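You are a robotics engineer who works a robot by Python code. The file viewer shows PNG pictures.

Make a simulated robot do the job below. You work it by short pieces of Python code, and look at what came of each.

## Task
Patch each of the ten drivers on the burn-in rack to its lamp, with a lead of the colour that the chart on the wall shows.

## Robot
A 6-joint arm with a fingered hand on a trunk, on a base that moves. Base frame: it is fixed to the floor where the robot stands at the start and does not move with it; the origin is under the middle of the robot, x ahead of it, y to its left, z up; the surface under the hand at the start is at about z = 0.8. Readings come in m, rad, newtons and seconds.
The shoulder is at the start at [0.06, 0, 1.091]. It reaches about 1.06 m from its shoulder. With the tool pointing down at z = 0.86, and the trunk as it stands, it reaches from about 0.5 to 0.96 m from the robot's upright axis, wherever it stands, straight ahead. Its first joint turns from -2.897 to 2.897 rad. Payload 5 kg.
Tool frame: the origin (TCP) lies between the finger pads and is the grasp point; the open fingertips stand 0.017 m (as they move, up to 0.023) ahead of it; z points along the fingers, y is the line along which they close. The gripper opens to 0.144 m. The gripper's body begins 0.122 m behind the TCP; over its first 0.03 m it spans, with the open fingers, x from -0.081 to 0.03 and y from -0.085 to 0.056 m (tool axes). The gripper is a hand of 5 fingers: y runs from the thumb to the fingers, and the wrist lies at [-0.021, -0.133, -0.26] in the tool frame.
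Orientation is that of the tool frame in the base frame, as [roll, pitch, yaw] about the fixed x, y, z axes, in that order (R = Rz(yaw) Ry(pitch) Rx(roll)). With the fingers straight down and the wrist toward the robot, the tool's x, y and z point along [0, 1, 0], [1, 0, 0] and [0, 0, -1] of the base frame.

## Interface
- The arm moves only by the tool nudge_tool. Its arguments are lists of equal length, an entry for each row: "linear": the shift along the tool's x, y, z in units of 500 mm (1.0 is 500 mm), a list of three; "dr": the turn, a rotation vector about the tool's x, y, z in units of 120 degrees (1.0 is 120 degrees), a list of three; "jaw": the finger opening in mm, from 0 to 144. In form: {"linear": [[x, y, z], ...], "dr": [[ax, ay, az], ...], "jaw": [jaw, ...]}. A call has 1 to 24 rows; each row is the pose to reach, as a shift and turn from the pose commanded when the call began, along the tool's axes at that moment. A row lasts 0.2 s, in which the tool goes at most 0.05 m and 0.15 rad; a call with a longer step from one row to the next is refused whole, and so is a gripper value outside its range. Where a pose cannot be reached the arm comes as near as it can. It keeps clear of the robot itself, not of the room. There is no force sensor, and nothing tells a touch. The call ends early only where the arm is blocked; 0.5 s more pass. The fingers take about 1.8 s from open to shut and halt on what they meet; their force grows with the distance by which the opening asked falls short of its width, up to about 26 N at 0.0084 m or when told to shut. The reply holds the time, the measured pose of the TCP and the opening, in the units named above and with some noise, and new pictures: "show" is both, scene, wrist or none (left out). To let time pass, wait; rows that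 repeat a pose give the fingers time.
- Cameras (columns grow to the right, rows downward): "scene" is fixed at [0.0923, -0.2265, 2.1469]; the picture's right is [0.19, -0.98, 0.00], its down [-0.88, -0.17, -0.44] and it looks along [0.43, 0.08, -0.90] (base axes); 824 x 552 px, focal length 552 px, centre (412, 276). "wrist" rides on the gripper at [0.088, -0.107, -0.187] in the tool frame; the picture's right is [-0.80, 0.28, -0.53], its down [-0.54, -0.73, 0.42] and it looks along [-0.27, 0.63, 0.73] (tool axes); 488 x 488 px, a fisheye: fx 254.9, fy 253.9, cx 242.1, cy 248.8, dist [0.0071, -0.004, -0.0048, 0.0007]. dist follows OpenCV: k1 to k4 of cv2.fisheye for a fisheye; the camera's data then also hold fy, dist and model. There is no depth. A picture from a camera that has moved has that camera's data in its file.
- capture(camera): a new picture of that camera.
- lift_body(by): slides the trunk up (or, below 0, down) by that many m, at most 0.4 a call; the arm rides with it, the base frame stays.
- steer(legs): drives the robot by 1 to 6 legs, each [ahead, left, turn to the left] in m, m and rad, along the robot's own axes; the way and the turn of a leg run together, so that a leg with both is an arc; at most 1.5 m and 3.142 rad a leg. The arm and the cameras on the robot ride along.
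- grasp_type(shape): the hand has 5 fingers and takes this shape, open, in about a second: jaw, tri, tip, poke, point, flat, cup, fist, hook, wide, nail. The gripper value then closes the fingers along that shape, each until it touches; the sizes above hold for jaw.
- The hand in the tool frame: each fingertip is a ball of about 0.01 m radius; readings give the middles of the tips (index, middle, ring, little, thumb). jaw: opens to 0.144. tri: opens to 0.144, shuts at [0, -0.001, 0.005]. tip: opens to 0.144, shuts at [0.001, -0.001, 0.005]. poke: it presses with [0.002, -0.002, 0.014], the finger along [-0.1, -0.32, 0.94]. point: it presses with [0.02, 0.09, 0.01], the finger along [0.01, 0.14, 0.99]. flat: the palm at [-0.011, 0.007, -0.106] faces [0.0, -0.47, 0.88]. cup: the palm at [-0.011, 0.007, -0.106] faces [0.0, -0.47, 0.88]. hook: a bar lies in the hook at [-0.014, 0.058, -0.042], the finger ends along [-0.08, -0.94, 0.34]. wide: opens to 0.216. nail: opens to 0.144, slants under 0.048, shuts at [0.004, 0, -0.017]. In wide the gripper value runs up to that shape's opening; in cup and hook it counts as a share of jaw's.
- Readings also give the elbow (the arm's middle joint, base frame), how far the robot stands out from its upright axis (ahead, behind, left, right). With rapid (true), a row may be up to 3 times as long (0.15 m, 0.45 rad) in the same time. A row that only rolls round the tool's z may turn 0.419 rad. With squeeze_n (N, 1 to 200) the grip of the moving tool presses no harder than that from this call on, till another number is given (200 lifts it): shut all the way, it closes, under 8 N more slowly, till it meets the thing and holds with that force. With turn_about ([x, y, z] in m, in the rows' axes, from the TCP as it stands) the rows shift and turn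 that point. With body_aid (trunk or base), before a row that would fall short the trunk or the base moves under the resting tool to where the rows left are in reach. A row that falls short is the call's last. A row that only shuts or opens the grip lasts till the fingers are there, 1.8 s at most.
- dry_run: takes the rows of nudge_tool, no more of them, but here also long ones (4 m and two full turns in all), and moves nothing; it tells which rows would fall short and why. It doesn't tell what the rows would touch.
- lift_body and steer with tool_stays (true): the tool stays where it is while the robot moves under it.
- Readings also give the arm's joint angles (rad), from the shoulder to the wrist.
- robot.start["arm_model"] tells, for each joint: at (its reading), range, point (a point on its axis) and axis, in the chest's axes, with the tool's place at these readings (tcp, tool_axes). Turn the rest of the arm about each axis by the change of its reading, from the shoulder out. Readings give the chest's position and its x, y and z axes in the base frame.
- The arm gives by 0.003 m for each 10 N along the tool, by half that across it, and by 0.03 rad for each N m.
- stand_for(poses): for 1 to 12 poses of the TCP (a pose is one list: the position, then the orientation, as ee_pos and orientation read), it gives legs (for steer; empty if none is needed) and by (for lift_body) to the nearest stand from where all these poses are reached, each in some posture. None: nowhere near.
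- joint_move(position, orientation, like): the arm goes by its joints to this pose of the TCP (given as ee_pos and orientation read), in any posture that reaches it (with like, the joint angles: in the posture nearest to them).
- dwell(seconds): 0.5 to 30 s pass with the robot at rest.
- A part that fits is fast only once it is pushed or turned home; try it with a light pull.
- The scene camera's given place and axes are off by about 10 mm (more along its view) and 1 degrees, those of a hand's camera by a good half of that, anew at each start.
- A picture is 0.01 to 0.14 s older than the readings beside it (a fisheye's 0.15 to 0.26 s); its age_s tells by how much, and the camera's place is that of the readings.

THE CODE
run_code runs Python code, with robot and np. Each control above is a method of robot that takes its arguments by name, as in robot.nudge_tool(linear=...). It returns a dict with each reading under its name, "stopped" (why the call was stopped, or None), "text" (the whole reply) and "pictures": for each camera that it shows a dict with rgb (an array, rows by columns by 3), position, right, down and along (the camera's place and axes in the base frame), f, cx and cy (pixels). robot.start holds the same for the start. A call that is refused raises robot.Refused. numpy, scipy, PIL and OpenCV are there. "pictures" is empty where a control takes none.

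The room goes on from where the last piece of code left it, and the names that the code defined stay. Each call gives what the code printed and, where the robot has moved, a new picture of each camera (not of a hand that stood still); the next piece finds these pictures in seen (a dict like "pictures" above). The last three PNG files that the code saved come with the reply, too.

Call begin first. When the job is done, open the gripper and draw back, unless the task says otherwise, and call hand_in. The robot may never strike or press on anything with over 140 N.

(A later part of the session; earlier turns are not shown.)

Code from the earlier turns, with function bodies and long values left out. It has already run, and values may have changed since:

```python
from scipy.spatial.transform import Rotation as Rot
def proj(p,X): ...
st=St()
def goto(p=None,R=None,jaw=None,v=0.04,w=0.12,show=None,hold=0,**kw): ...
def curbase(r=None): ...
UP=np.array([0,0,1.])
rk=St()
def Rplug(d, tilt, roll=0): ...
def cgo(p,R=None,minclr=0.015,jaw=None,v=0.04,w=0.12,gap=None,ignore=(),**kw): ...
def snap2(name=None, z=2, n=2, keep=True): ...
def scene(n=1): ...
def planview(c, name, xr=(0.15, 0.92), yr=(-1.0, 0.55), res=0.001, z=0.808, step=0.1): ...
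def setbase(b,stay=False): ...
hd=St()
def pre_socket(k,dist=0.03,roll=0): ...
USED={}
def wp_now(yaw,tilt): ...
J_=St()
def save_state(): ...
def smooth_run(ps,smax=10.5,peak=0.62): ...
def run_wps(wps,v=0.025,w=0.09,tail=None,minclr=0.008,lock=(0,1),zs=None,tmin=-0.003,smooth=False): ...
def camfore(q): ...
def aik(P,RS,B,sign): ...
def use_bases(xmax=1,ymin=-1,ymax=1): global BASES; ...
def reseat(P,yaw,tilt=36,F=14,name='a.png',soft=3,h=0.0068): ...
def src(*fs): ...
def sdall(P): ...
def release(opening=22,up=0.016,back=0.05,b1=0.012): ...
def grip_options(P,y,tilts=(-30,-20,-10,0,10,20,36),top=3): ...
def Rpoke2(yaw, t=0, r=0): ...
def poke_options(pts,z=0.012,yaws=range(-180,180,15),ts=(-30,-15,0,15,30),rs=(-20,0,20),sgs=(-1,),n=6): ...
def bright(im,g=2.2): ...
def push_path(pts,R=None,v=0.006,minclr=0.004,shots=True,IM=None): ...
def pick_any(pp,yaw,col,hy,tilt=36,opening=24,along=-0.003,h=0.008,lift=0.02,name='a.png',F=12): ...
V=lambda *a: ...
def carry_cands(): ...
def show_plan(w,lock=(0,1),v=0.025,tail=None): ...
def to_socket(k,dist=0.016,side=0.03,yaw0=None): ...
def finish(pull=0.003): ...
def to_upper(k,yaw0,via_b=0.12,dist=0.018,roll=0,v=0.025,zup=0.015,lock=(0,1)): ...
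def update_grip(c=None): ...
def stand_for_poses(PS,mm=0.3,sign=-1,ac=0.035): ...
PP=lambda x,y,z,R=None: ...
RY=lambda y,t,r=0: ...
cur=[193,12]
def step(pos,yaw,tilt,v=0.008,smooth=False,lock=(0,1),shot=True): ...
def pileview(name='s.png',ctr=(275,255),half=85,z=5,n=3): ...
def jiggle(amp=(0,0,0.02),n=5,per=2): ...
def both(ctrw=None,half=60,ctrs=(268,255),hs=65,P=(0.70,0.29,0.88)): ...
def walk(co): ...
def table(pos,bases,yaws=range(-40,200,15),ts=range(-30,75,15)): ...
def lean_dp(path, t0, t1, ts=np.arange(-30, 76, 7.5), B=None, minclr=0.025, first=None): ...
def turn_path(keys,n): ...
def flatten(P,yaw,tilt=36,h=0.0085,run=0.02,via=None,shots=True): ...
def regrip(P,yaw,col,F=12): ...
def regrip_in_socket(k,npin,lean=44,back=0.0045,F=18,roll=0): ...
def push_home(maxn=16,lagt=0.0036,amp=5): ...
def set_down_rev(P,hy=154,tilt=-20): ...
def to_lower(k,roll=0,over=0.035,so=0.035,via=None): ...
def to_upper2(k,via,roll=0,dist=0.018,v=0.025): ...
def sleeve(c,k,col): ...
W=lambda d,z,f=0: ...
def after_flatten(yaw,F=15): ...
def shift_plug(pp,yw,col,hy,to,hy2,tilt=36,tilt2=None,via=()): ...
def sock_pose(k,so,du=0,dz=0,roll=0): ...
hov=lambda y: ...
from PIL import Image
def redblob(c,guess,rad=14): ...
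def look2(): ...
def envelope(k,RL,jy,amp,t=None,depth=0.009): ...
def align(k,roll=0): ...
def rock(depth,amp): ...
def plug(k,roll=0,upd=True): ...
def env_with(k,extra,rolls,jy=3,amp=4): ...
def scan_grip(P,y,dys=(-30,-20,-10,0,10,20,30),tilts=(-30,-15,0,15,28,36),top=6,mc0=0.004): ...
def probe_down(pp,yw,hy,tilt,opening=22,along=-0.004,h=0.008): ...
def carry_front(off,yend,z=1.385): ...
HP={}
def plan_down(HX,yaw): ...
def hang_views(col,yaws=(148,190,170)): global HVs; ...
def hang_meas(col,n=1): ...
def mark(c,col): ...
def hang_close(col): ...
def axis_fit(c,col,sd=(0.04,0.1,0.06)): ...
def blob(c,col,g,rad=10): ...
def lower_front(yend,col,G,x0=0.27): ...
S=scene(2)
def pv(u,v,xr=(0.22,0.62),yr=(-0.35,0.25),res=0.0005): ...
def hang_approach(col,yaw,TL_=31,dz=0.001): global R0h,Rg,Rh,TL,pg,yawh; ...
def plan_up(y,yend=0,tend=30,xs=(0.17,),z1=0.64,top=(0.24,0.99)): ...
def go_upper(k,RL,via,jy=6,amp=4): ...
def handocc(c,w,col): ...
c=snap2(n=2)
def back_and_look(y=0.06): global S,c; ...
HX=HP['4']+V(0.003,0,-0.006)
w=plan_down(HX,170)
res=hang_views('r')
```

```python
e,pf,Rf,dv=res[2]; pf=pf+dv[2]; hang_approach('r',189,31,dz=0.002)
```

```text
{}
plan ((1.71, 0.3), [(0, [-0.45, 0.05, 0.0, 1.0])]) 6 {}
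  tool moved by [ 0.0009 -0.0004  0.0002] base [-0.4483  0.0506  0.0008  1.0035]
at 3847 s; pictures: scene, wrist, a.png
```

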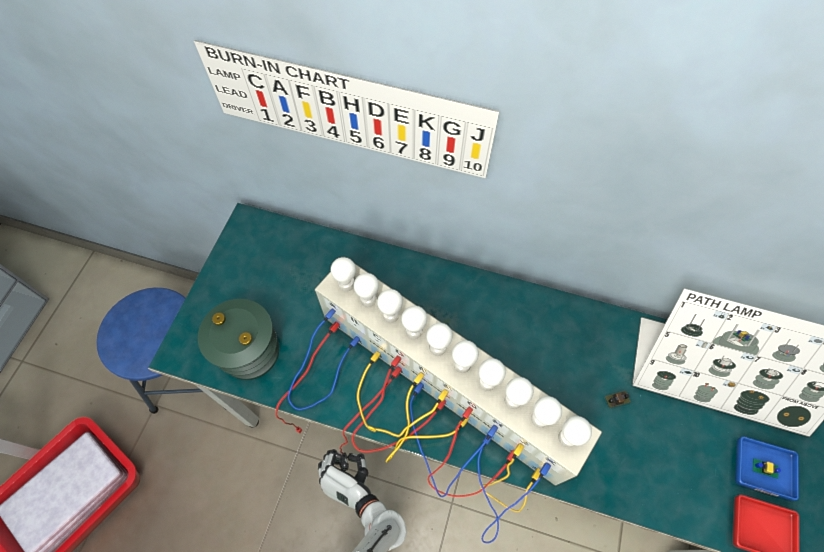

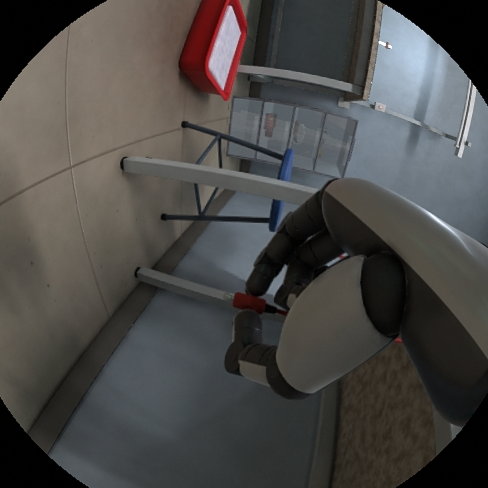

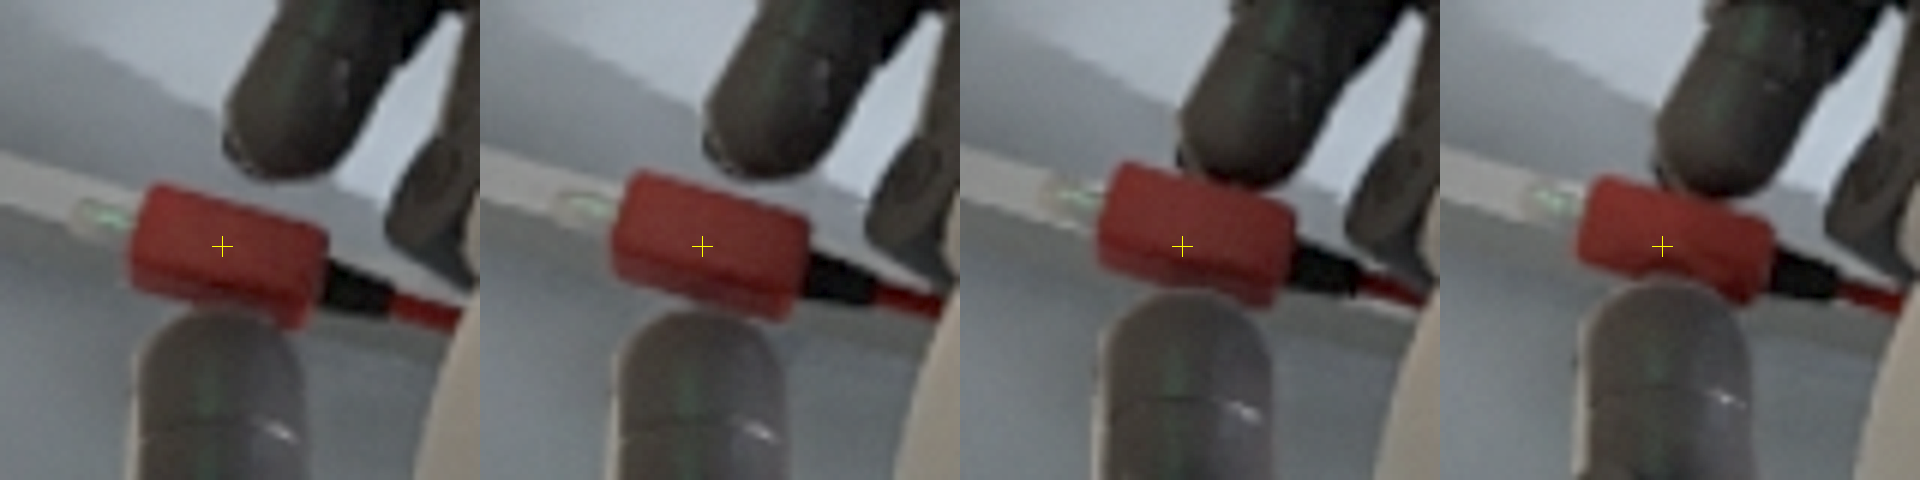

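```python
goto(jaw=20,hold=3); goto(st.p+UP*0.0025,v=0.002,hold=2); robot.dwell(seconds=2); goto(jaw=15,hold=4,squeeze_n=5); robot.dwell(seconds=1); Image.fromarray(mark(snap2(n=1),'r')).save('b.png')
hang_close('r')
```

```text
5 0.009 [[0.004, 0.0144, -0.0156], [0.0031, -0.0164, -0.0186]]
12 0.0075 [[0.0043, 0.0139, -0.0161], [0.0029, -0.0155, -0.0186]]
18 0.0073 [[0.0038, 0.0131, -0.0161], [0.0029, -0.0155, -0.0186]]
at 3860 s; pictures: scene, wrist, b.png, a.png
```

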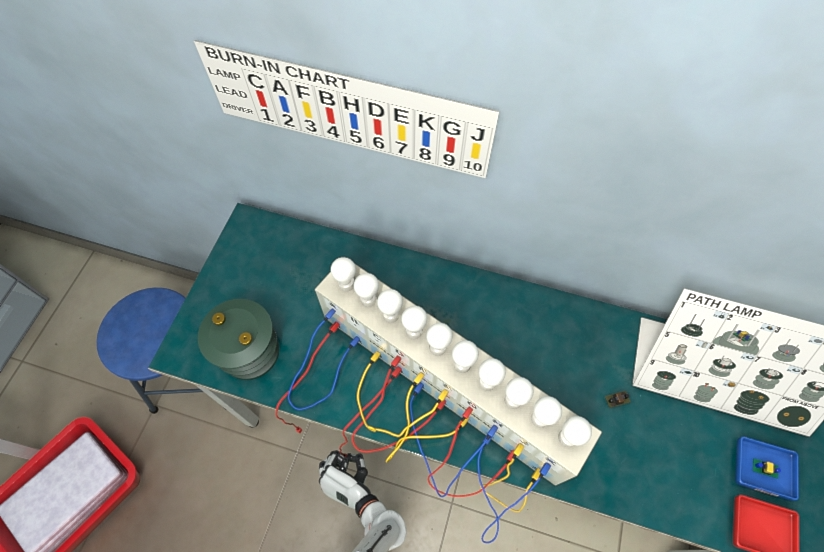

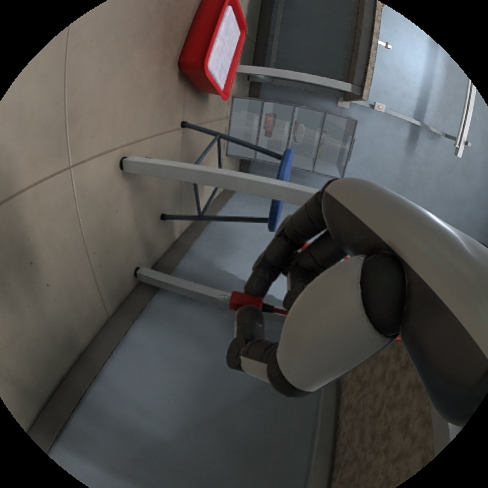

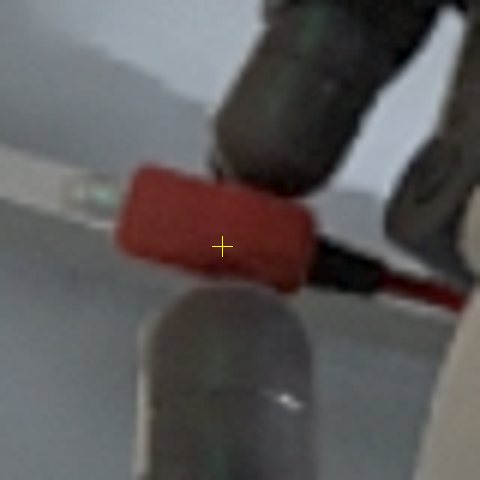

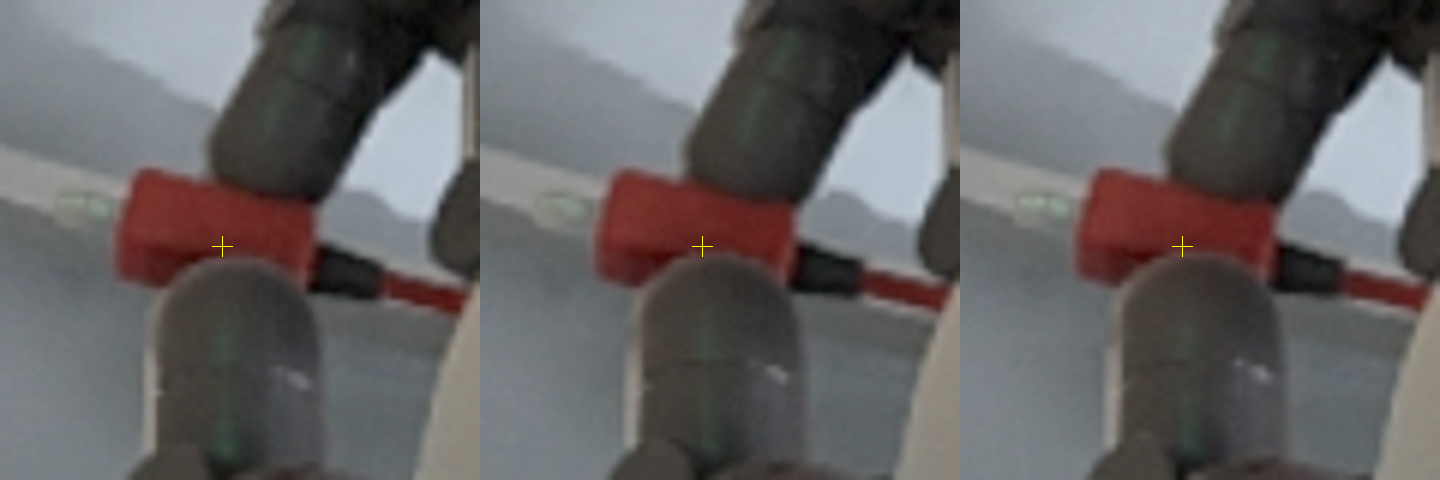

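```python
hd.p=np.array([0.007,-0.0015,-0.0125])
w=plan_up(0.02,z1=0.60,xs=(0.14,0.17)); run_wps(w,v=0.018,minclr=0.02); cur[:]=[0,30]; c=snap2(n=2); p,R=axis_fit(c,'r')
```

```text
[(0.82, 13), (0.93, 6), (1.34, 7), (1.4, 0), (1.44, 9), (1.5, 2), (1.73, 11), (1.76, 4), (2.05, 1), (2.07, 8), (2.37, 10), (2.4, 3), (2.81, 5), (2.86, 12)]
plan ((0.82, 0.2), []) 60 {}
0 [ 0.0068 -0.0013 -0.0113] [-0.3 -6.4  6. ] 1.88
-8 [ 0.0079 -0.0023 -0.0125] [ 0.1 -6.8  5.5] 1.88
8 [ 0.0078 -0.0021 -0.0123] [ 0.8 -6.4  6.2] 1.90
at 3875 s; pictures: scene, wrist, a.png
```

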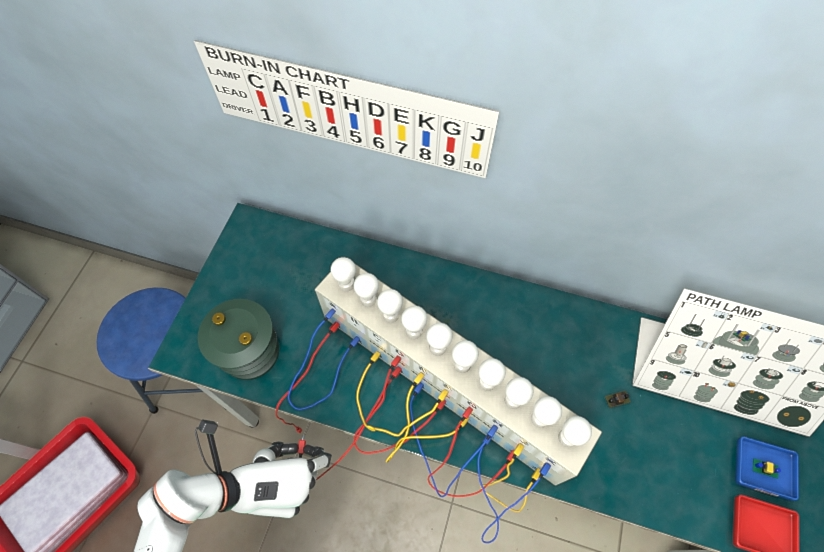

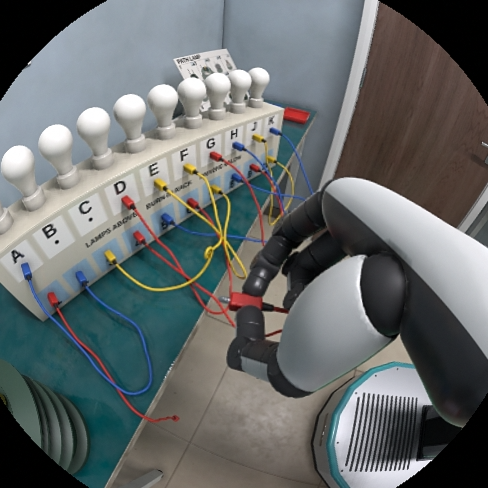

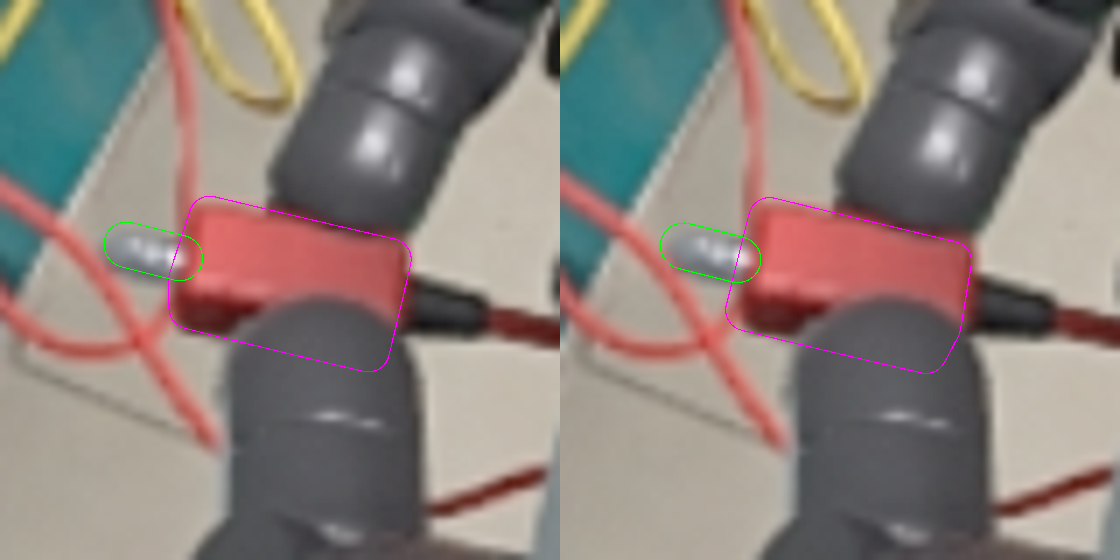

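```python
hd.p=np.array([0.0068,-0.0016,-0.012]); hd.tilt=31; hd.R=Rplug([1,0,0],31).T@Rot.from_rotvec(np.radians([0,0,4.5])).as_matrix(); t=hd.tilt; use_bases(xmax=-0.1)
p,R=go_upper('B',10,[(V(0.34,0.02,1.01),-8,t,5),(V(0.44,0.02,1.0),-18,t,10)])
```

```text
{'rack': 0.005, 'lamps': 0.031, 'plugs': 0.013}
stand [-0.15  0.2   0.    1.16] 0.3
{'table': 0.121, 'rack': 0.038, 'lamps': 0.064, 'plamp': 0.085, 'wall': 0.318, 'sheet': 0.688, 'plugs': 0.025}
plan ((2.2, 0.3), [(2, [-0.3, 0.3, 0.0, 1.16])]) 14 {}
  tool moved by [-0.0009 -0.0022 -0.0007] base [-0.3011  0.299   0.0008  1.1578]
  tool moved by [ 0.0013  0.0005 -0.001 ] base [-0.1503  0.1979  0.0009  1.1568]
plan ((0.01, 0.3), []) 12 {'rack': 0.038, 'plugs': 0.025}
0 [ 0.0066 -0.0005 -0.0116] [ 0.4 -3.3  3.4] 1.13
-8 [ 0.0065 -0.0004 -0.0108] [ 0.4 -7.5  3.8] 1.12
8 [ 0.0069 -0.0005 -0.0129] [0.9 1.9 5.7] 1.13
at 3897 s; pictures: scene, wrist, a.png
```

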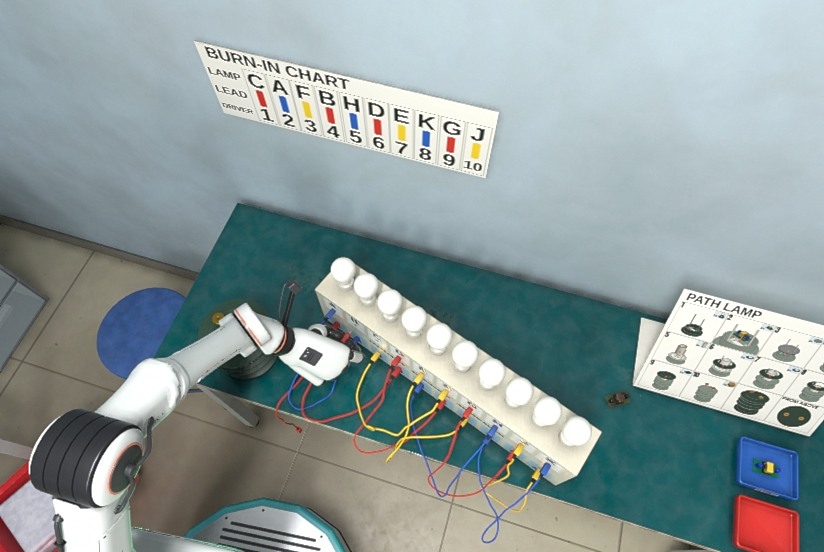

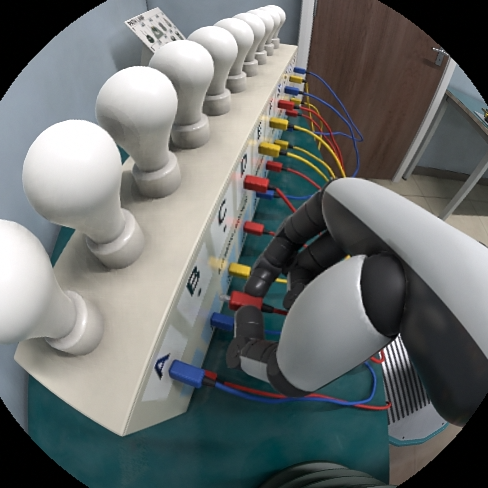

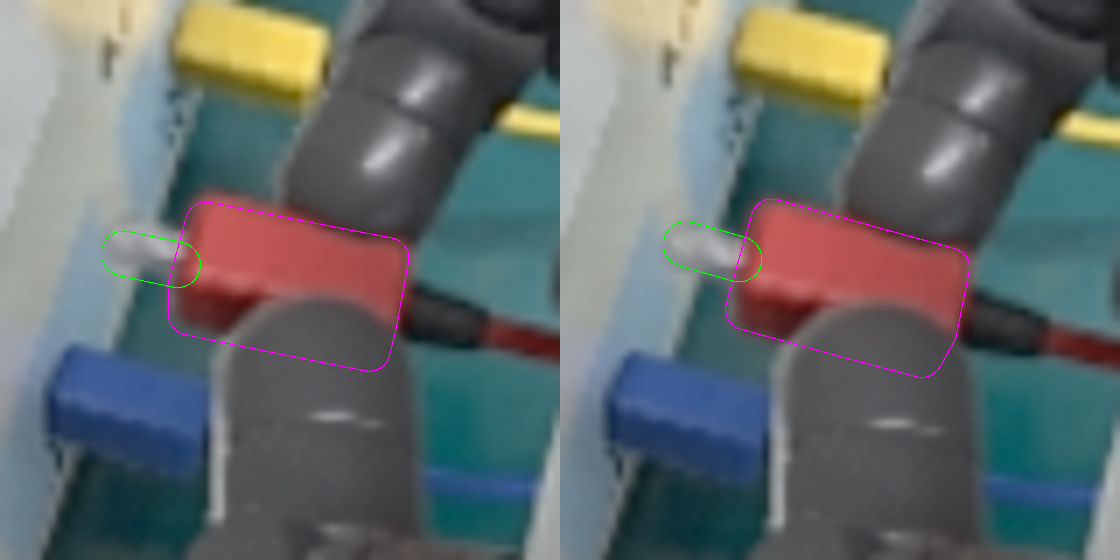

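```python
hd.p=np.array([0.0066,-0.0008,-0.0116]); hd.tilt=28.3; hd.R=Rplug([1,0,0],28.3).T@Rot.from_rotvec(np.radians([0,0,3.5])).as_matrix()
env,PS=envelope('B',10,5,4); print(env,[aik(p,R,curbase()[None],-1)[1][0].round(2) for p,R in PS])
goto(*pre_socket('B',0.019,10),v=0.004,w=0.03,hold=1); print(plug('B',10,upd=False))
```

```text
{'rack': 0.004, 'lamps': 0.03, 'plugs': 0.014} [np.float64(0.48), np.float64(0.4), np.float64(0.3), np.float64(0.24), np.float64(0.25), np.float64(0.32), np.float64(0.42), np.float64(0.49)]
{'rack': 0.009, 'lamps': 0.035, 'plugs': 0.018}
B pin(u,n,z) [ -0.2 -17.7  -1. ] yaw,pitch [-5.7  1.2] slip -0.1 fit 1.09 dots 2 lag -0.7
few dots 0
B pin(u,n,z) [ -2.7 -13.1   0.5] yaw,pitch [-6.6  2. ] slip -0.3 fit 1.02 dots 0 lag 1.4
few dots 0
B pin(u,n,z) [-1.6 -6.6  0.4] yaw,pitch [-7.2  2. ] slip -0.4 fit 0.97 dots 0 lag -0.3
(0, 0) few dots 0
B pin(u,n,z) [-0.3 -0.1 -0.5] yaw,pitch [-4.5  1.5] slip -1.0 fit 0.87 dots 0 lag 0.2
mouth True
  d 4.0 gap 7.2 few dots 0
B pin(u,n,z) [-0.2  1.9  0.2] yaw,pitch [-3.4  1.3] slip -1.5 fit 0.84 dots 0 lag 1.4
  d 5.6 gap 6.9 few dots 0
B pin(u,n,z) [-0.5  3.9 -1. ] yaw,pitch [-6.9  2. ] slip -0.7 fit 0.83 dots 0 lag 1.6
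  d 7.2 gap 6.9 few dots 0
B pin(u,n,z) [-0.6  5.7  0.3] yaw,pitch [-5.   1.9] slip -0.9 fit 0.84 dots 0 lag 1.3
  d 8.4 gap 7.4 few dots 0
B pin(u,n,z) [ 0.5  7.5 -0.2] yaw,pitch [-1.5  0.8] slip -0.5 fit 1.87 dots 0 lag 1.1
  d 9.6 gap 7.5 few dots 0
B pin(u,n,z) [ 0.1  7.9 -0.1] yaw,pitch [-4.   1.6] slip -0.5 fit 2.09 dots 0 lag 2.0
  d 10.8 gap 7.5 few dots 0
B pin(u,n,z) [0.2 7.9 0.1] yaw,pitch [-3.4  1.6] slip -0.8 fit 2.14 dots 0 lag 3.0
pull few dots 0
B pin(u,n,z) [-0.1  5.2  0.2] yaw,pitch [-2.1  1.6] slip 0.7 fit 1.69 dots 0 lag -1.6
came back on the pull
False
at 3933 s; pictures: scene, wrist, a.png
```

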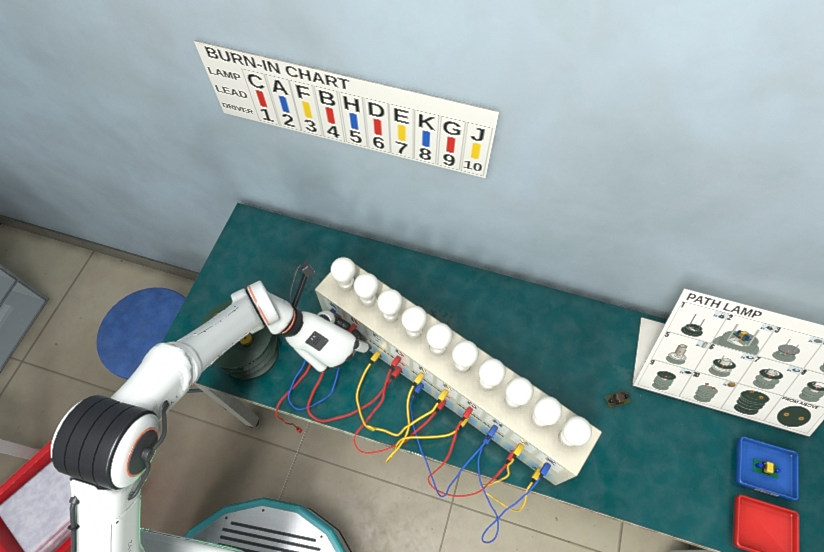

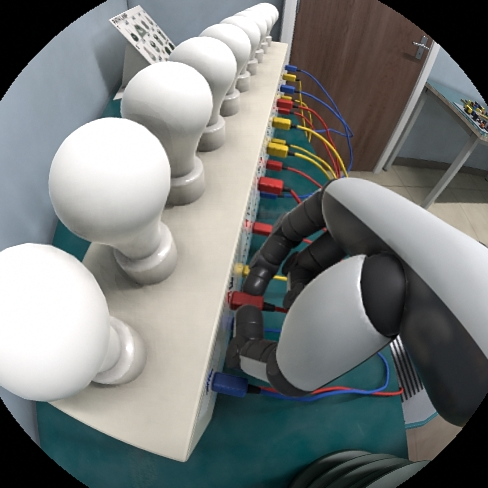

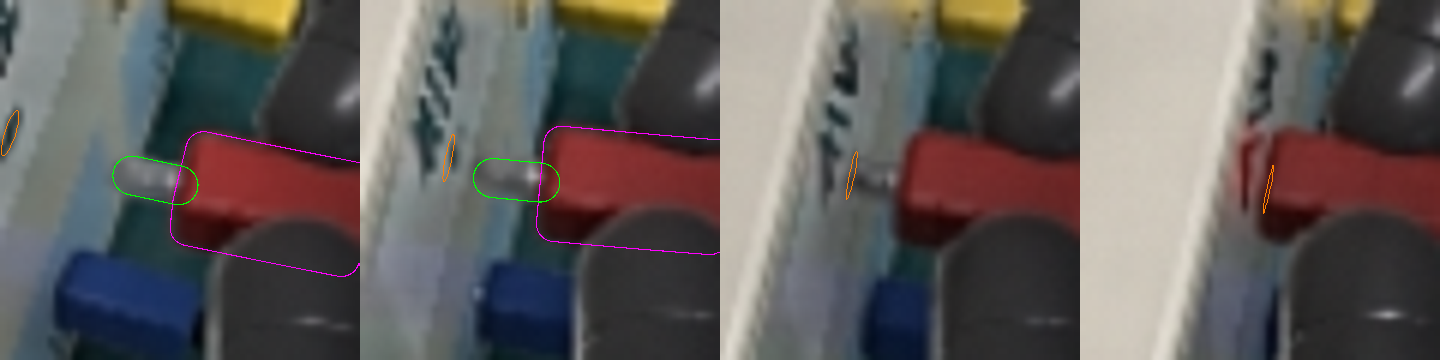

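```python
g=release(); c=J_.after
save_state()
print(g, USED.keys())
```

```text
{'rack': 0.021, 'plugs': 0.026}
few dots 1
B gap to face -0.3 mm roll,pitch,yaw [ 9.5 -0.9  1. ] fit 0.90 dots 1
-0.0002744443740018948 dict_keys(['10', 'J', '9', '8', 'K', '5', 'H', '6', 'D', 'E', '7', 'G', '1', '4', '2', 'A', '3', 'F', 'B'])
at 3939 s; pictures: scene, wrist
```

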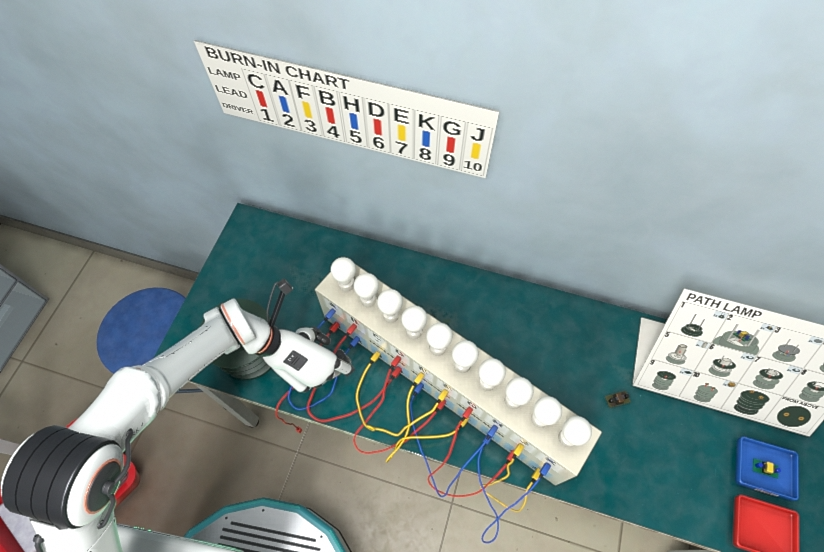

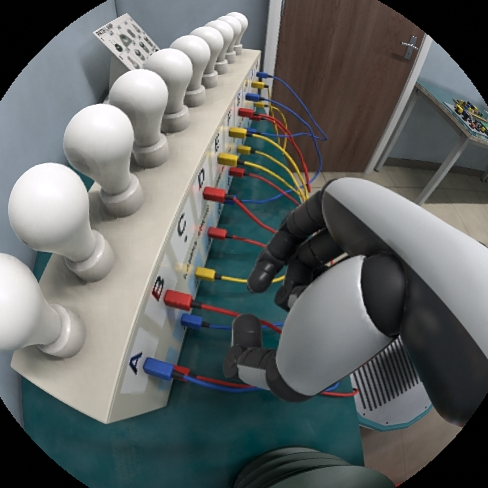

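```python
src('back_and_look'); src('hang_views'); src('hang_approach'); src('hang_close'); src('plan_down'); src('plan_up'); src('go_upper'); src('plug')
back_and_look(y=0.1)
```

```text
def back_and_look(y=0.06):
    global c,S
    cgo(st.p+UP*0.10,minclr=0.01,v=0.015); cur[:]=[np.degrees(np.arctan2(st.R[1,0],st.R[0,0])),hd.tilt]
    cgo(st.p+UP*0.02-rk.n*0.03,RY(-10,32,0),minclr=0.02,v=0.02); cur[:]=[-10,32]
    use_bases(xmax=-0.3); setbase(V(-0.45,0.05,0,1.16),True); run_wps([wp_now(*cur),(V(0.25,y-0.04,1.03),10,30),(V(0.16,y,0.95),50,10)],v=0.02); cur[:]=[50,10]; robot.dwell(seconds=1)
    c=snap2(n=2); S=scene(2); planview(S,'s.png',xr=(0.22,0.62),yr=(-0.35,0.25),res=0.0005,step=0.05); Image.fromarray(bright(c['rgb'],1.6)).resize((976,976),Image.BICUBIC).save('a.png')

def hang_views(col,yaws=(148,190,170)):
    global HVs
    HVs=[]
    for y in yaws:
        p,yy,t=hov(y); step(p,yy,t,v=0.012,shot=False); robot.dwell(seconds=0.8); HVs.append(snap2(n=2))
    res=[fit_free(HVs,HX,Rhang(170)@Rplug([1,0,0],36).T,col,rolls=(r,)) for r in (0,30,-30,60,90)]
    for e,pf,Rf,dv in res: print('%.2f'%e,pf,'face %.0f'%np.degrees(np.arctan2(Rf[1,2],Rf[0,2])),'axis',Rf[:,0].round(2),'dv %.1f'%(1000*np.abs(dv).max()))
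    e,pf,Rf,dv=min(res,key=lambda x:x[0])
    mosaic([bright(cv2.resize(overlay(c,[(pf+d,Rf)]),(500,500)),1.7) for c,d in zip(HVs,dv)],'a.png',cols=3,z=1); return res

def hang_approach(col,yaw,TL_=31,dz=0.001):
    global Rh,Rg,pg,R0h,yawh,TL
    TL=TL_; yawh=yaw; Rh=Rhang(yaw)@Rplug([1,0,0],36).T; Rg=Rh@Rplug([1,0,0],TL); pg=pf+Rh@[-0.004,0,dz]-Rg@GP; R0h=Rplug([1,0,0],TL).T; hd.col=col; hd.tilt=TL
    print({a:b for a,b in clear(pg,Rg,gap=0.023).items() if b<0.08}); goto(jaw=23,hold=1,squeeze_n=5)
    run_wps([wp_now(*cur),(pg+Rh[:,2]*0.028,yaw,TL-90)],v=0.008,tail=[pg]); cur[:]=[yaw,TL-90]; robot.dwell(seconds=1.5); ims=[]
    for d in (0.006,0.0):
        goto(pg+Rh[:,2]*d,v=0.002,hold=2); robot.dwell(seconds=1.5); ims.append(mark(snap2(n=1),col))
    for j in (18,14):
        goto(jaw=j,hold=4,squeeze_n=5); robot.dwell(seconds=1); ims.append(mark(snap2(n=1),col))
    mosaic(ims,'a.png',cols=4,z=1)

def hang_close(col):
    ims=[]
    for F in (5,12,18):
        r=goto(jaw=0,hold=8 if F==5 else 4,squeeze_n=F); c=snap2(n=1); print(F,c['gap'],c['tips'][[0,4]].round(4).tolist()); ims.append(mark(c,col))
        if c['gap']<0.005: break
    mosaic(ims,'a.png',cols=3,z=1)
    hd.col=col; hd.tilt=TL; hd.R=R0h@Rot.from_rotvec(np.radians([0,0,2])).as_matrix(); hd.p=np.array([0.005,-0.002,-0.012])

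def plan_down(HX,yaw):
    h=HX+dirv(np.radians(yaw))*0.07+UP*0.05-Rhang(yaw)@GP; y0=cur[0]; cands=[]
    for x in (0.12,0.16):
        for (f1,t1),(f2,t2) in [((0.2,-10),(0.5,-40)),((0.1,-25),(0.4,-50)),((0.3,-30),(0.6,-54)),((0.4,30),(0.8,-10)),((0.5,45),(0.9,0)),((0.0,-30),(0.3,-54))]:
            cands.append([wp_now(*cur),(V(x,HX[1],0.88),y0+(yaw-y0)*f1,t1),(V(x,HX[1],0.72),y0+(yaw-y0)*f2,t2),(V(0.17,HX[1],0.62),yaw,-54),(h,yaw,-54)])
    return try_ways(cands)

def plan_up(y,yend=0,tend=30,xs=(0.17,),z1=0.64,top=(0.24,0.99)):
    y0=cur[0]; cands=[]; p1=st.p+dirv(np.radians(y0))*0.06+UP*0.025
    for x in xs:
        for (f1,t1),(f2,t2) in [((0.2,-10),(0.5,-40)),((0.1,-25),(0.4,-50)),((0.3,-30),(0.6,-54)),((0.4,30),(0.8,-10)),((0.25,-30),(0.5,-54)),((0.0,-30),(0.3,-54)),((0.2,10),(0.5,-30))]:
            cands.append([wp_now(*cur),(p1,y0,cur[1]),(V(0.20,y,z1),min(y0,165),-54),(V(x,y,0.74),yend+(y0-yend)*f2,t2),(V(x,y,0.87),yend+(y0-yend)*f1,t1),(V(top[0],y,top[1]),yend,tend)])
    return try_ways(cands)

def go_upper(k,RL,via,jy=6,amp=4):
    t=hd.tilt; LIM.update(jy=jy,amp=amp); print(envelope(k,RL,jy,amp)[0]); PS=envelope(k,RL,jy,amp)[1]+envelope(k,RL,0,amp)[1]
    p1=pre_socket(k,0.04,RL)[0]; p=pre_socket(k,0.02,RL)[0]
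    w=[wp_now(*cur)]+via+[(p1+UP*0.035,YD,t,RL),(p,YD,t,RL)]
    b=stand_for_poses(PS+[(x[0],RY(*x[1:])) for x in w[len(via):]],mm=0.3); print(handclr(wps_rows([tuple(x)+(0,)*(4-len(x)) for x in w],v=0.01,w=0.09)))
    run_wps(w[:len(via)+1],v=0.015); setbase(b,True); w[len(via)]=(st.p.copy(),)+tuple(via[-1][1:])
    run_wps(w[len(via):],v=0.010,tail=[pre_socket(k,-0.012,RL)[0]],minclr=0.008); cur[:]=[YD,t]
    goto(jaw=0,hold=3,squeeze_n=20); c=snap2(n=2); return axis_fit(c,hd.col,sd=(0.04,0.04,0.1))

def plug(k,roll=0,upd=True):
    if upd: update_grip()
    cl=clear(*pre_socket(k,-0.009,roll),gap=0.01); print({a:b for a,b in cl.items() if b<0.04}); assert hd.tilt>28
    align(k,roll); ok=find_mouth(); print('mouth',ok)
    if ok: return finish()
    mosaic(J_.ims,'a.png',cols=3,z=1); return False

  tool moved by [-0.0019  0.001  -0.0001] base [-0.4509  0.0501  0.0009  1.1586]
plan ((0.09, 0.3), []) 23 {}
at 3957 s; pictures: scene, wrist, s.png, a.png
```

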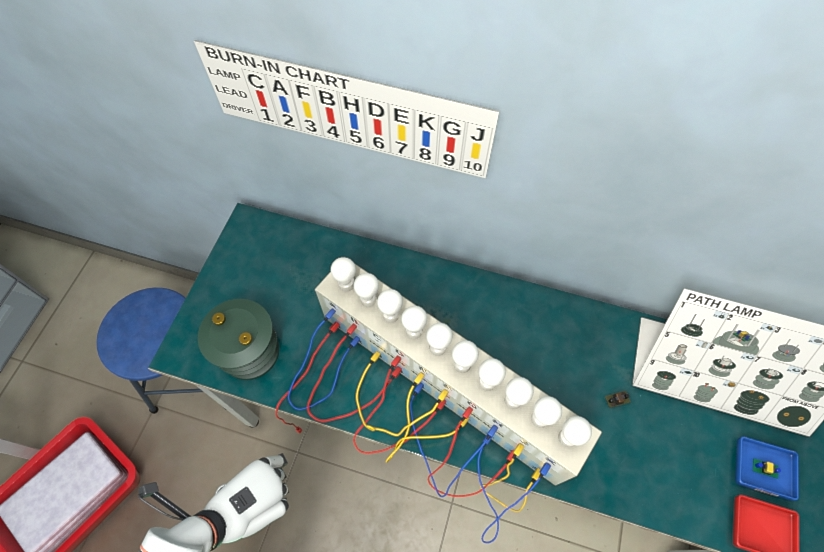

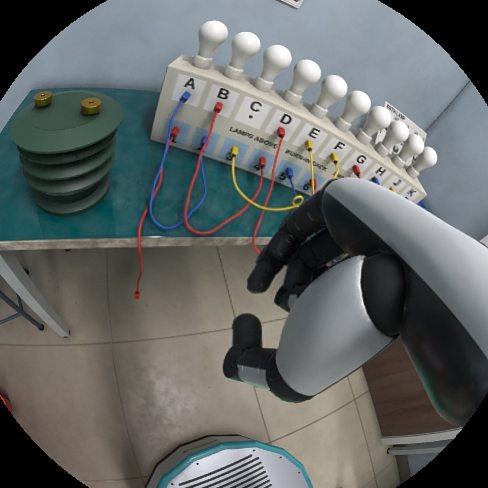

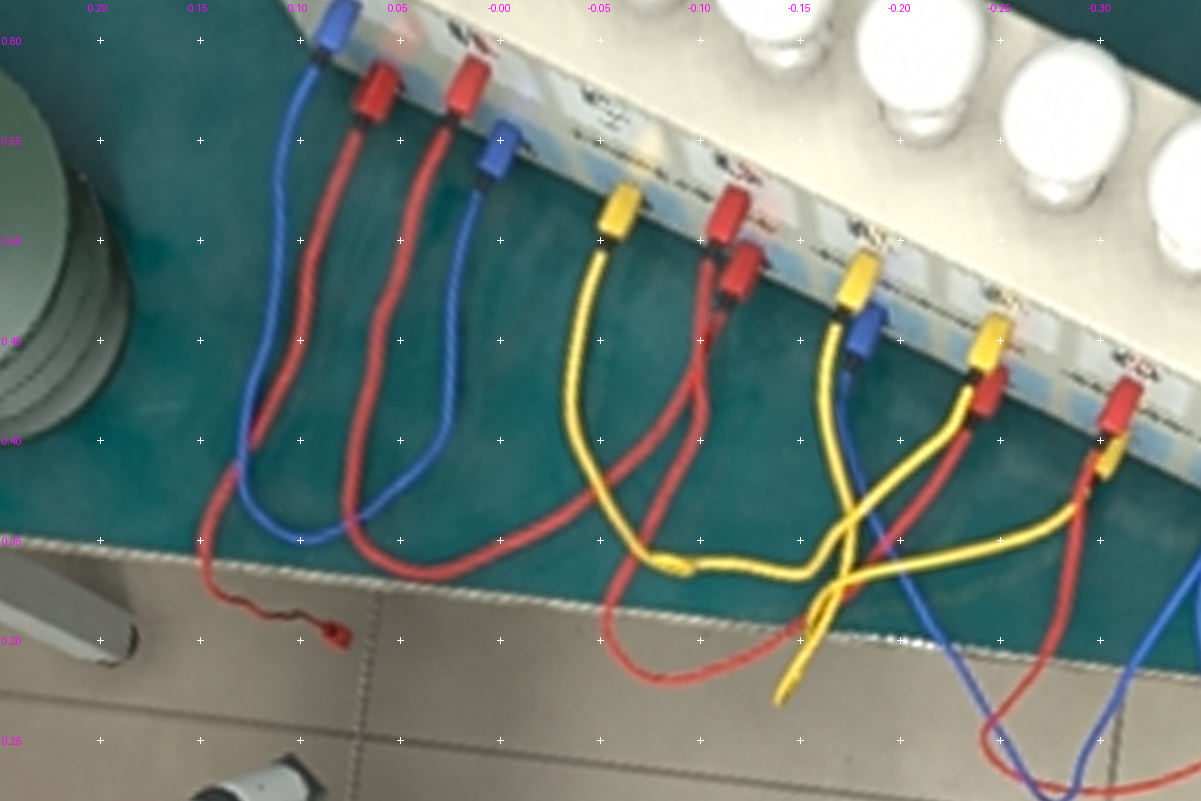

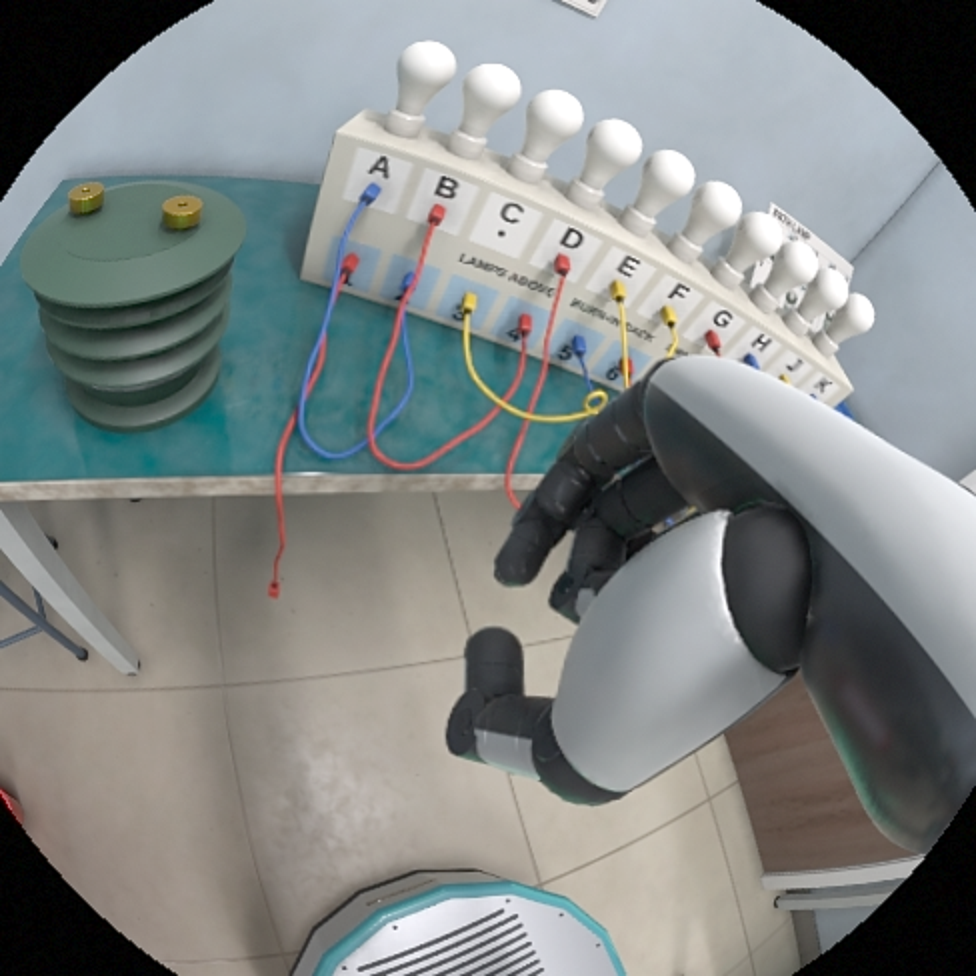

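```python
print(HP['1'])
try:
    print(proj(c,HP['1']), proj(S,HP['1']))
except Exception as ex: print(ex)
HX=HP['1']+V(0.003,0,-0.006)
goto(jaw=23,hold=1); w=plan_down(HX,170); run_wps(w,v=0.025,minclr=0.02); cur[:]=[170,-54]; robot.dwell(seconds=1); res=hang_views('r')
```

```text
[0.3415 0.1404 0.5518]
[137.3183 293.7544] [298.5579 429.8878]
[(0.01, 7), (0.02, 1), (0.03, 8), (0.07, 6), (0.13, 2), (0.15, 0), (0.57, 5), (0.58, 11), (2.15, 4), (2.25, 10), (2.29, 9), (2.35, 3)]
plan ((0.01, 0.3), []) 43 {}
plan ((0.0, 0.3), []) 5 {'table': 0.05}
plan ((0.0, 0.3), []) 9 {'table': 0.052}
plan ((0.0, 0.3), []) 4 {}
0.86 [0.3443 0.1414 0.5426] face 160 axis [ 0.01  0.01 -1.  ] dv 1.2
0.86 [0.3445 0.1415 0.5425] face 160 axis [ 0.    0.01 -1.  ] dv 1.1
1.39 [0.3409 0.1406 0.5441] face -163 axis [-0.05 -0.   -1.  ] dv 1.3
1.69 [0.338  0.1397 0.5455] face 108 axis [-0.08  0.01 -1.  ] dv 5.2
0.89 [0.3448 0.1416 0.5423] face 64 axis [-0.01  0.01 -1.  ] dv 1.1
at 3981 s; pictures: scene, wrist, a.png
```

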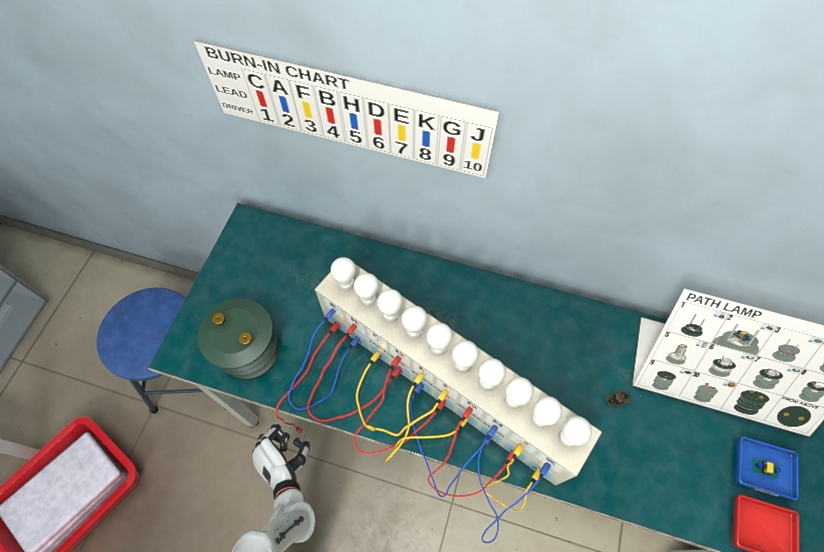

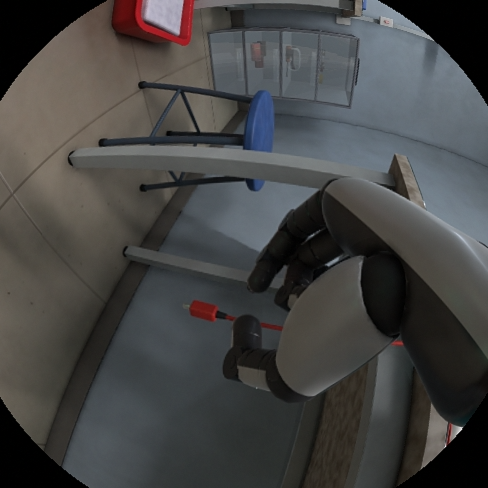

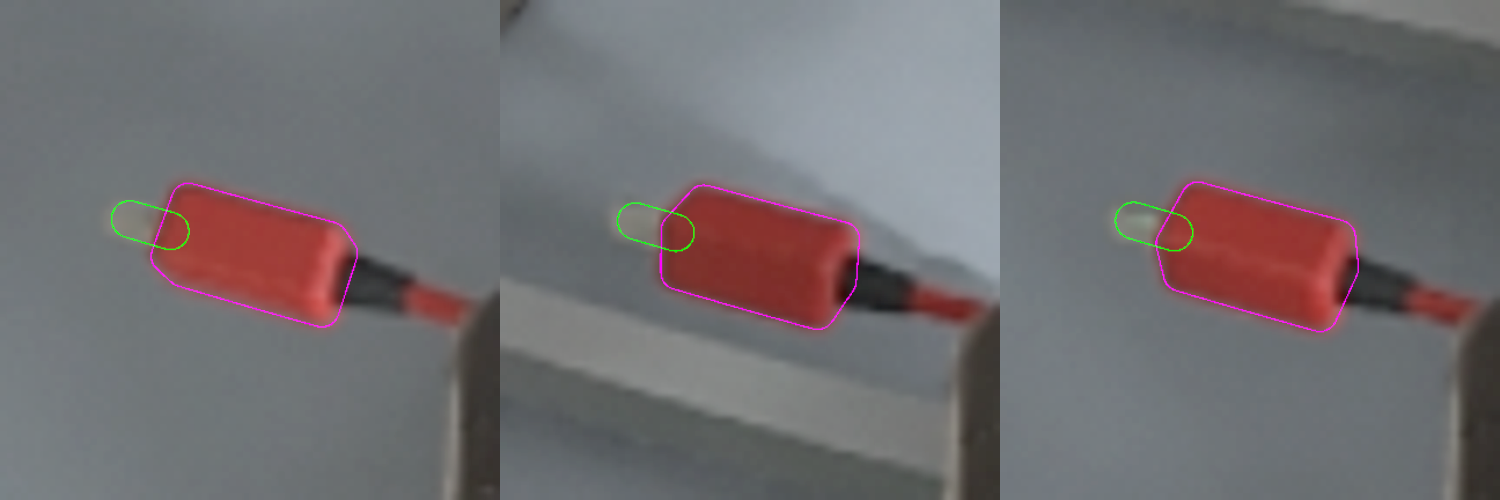

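```python
e,pf,Rf,dv=res[0]; pf=pf+dv[2]
hang_approach('r',160,31,dz=0.002)
```

```text
{'table': 0.069, 'plamp': 0.043}
plan ((0.02, 0.3), []) 6 {}
at 3999 s; pictures: scene, wrist, a.png
```

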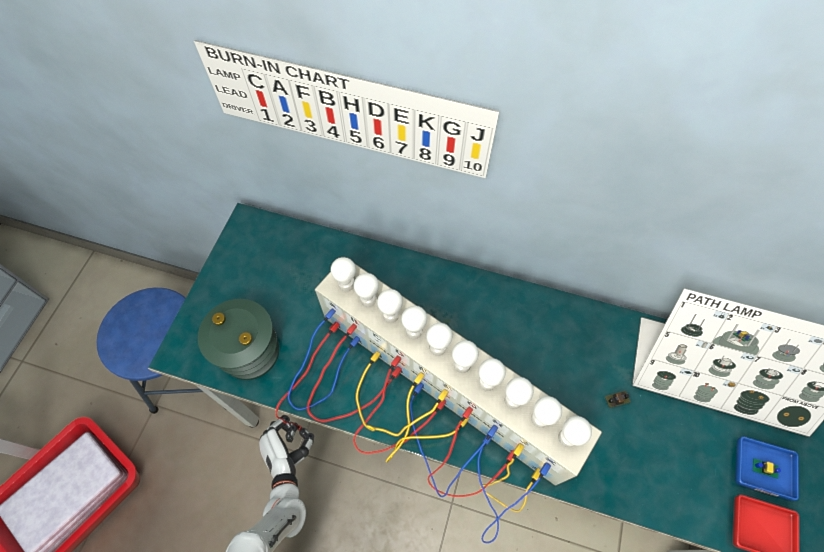

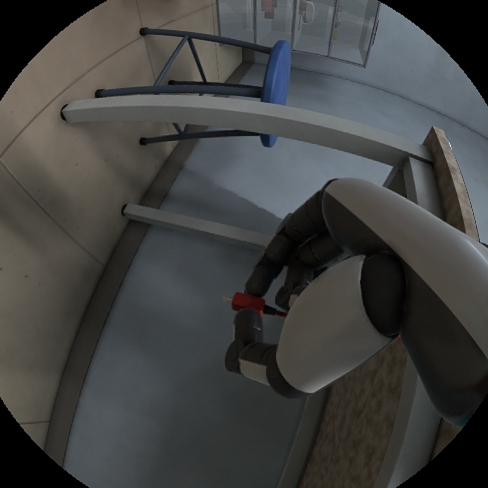

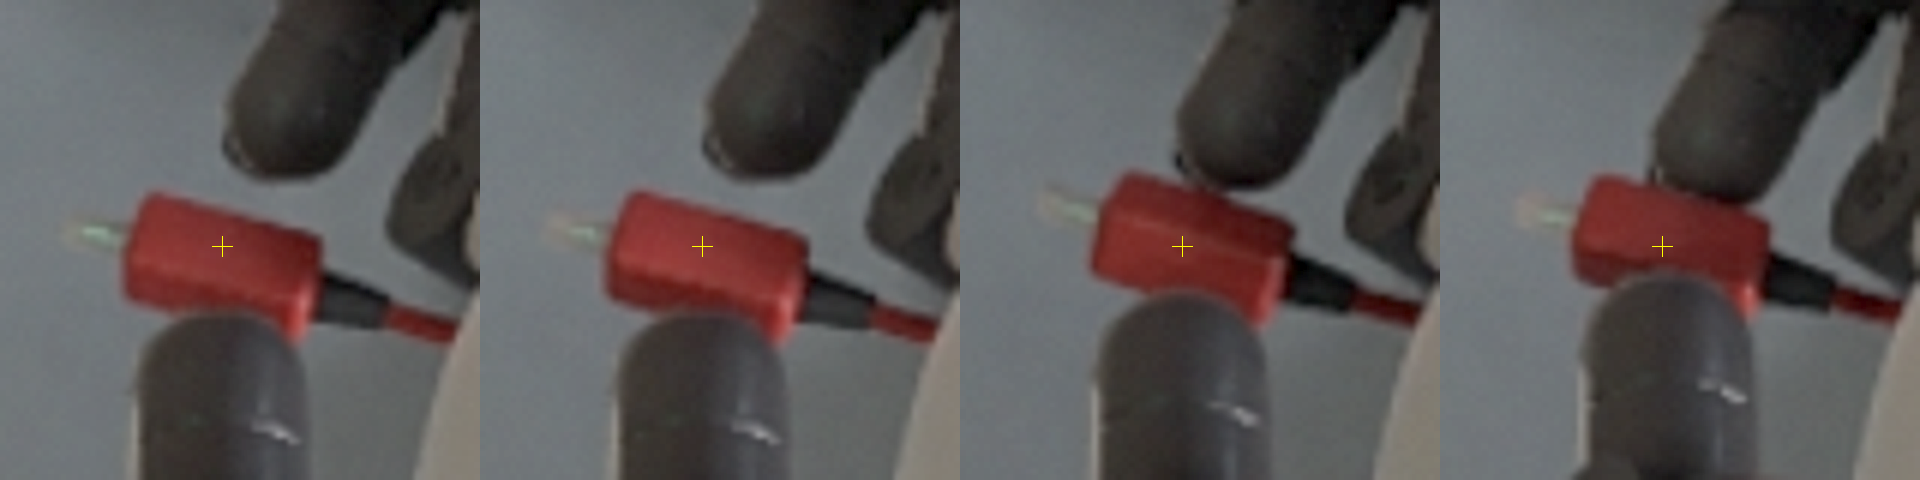

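```python
hang_close('r')
```

```text
5 0.0107 [[0.0049, 0.0138, -0.0171], [0.0035, -0.0155, -0.0171]]
12 0.009 [[0.0049, 0.0138, -0.0171], [0.0032, -0.0152, -0.0181]]
18 0.0083 [[0.0046, 0.0139, -0.0164], [0.0038, -0.0149, -0.0181]]
at 4005 s; pictures: scene, wrist, a.png
```

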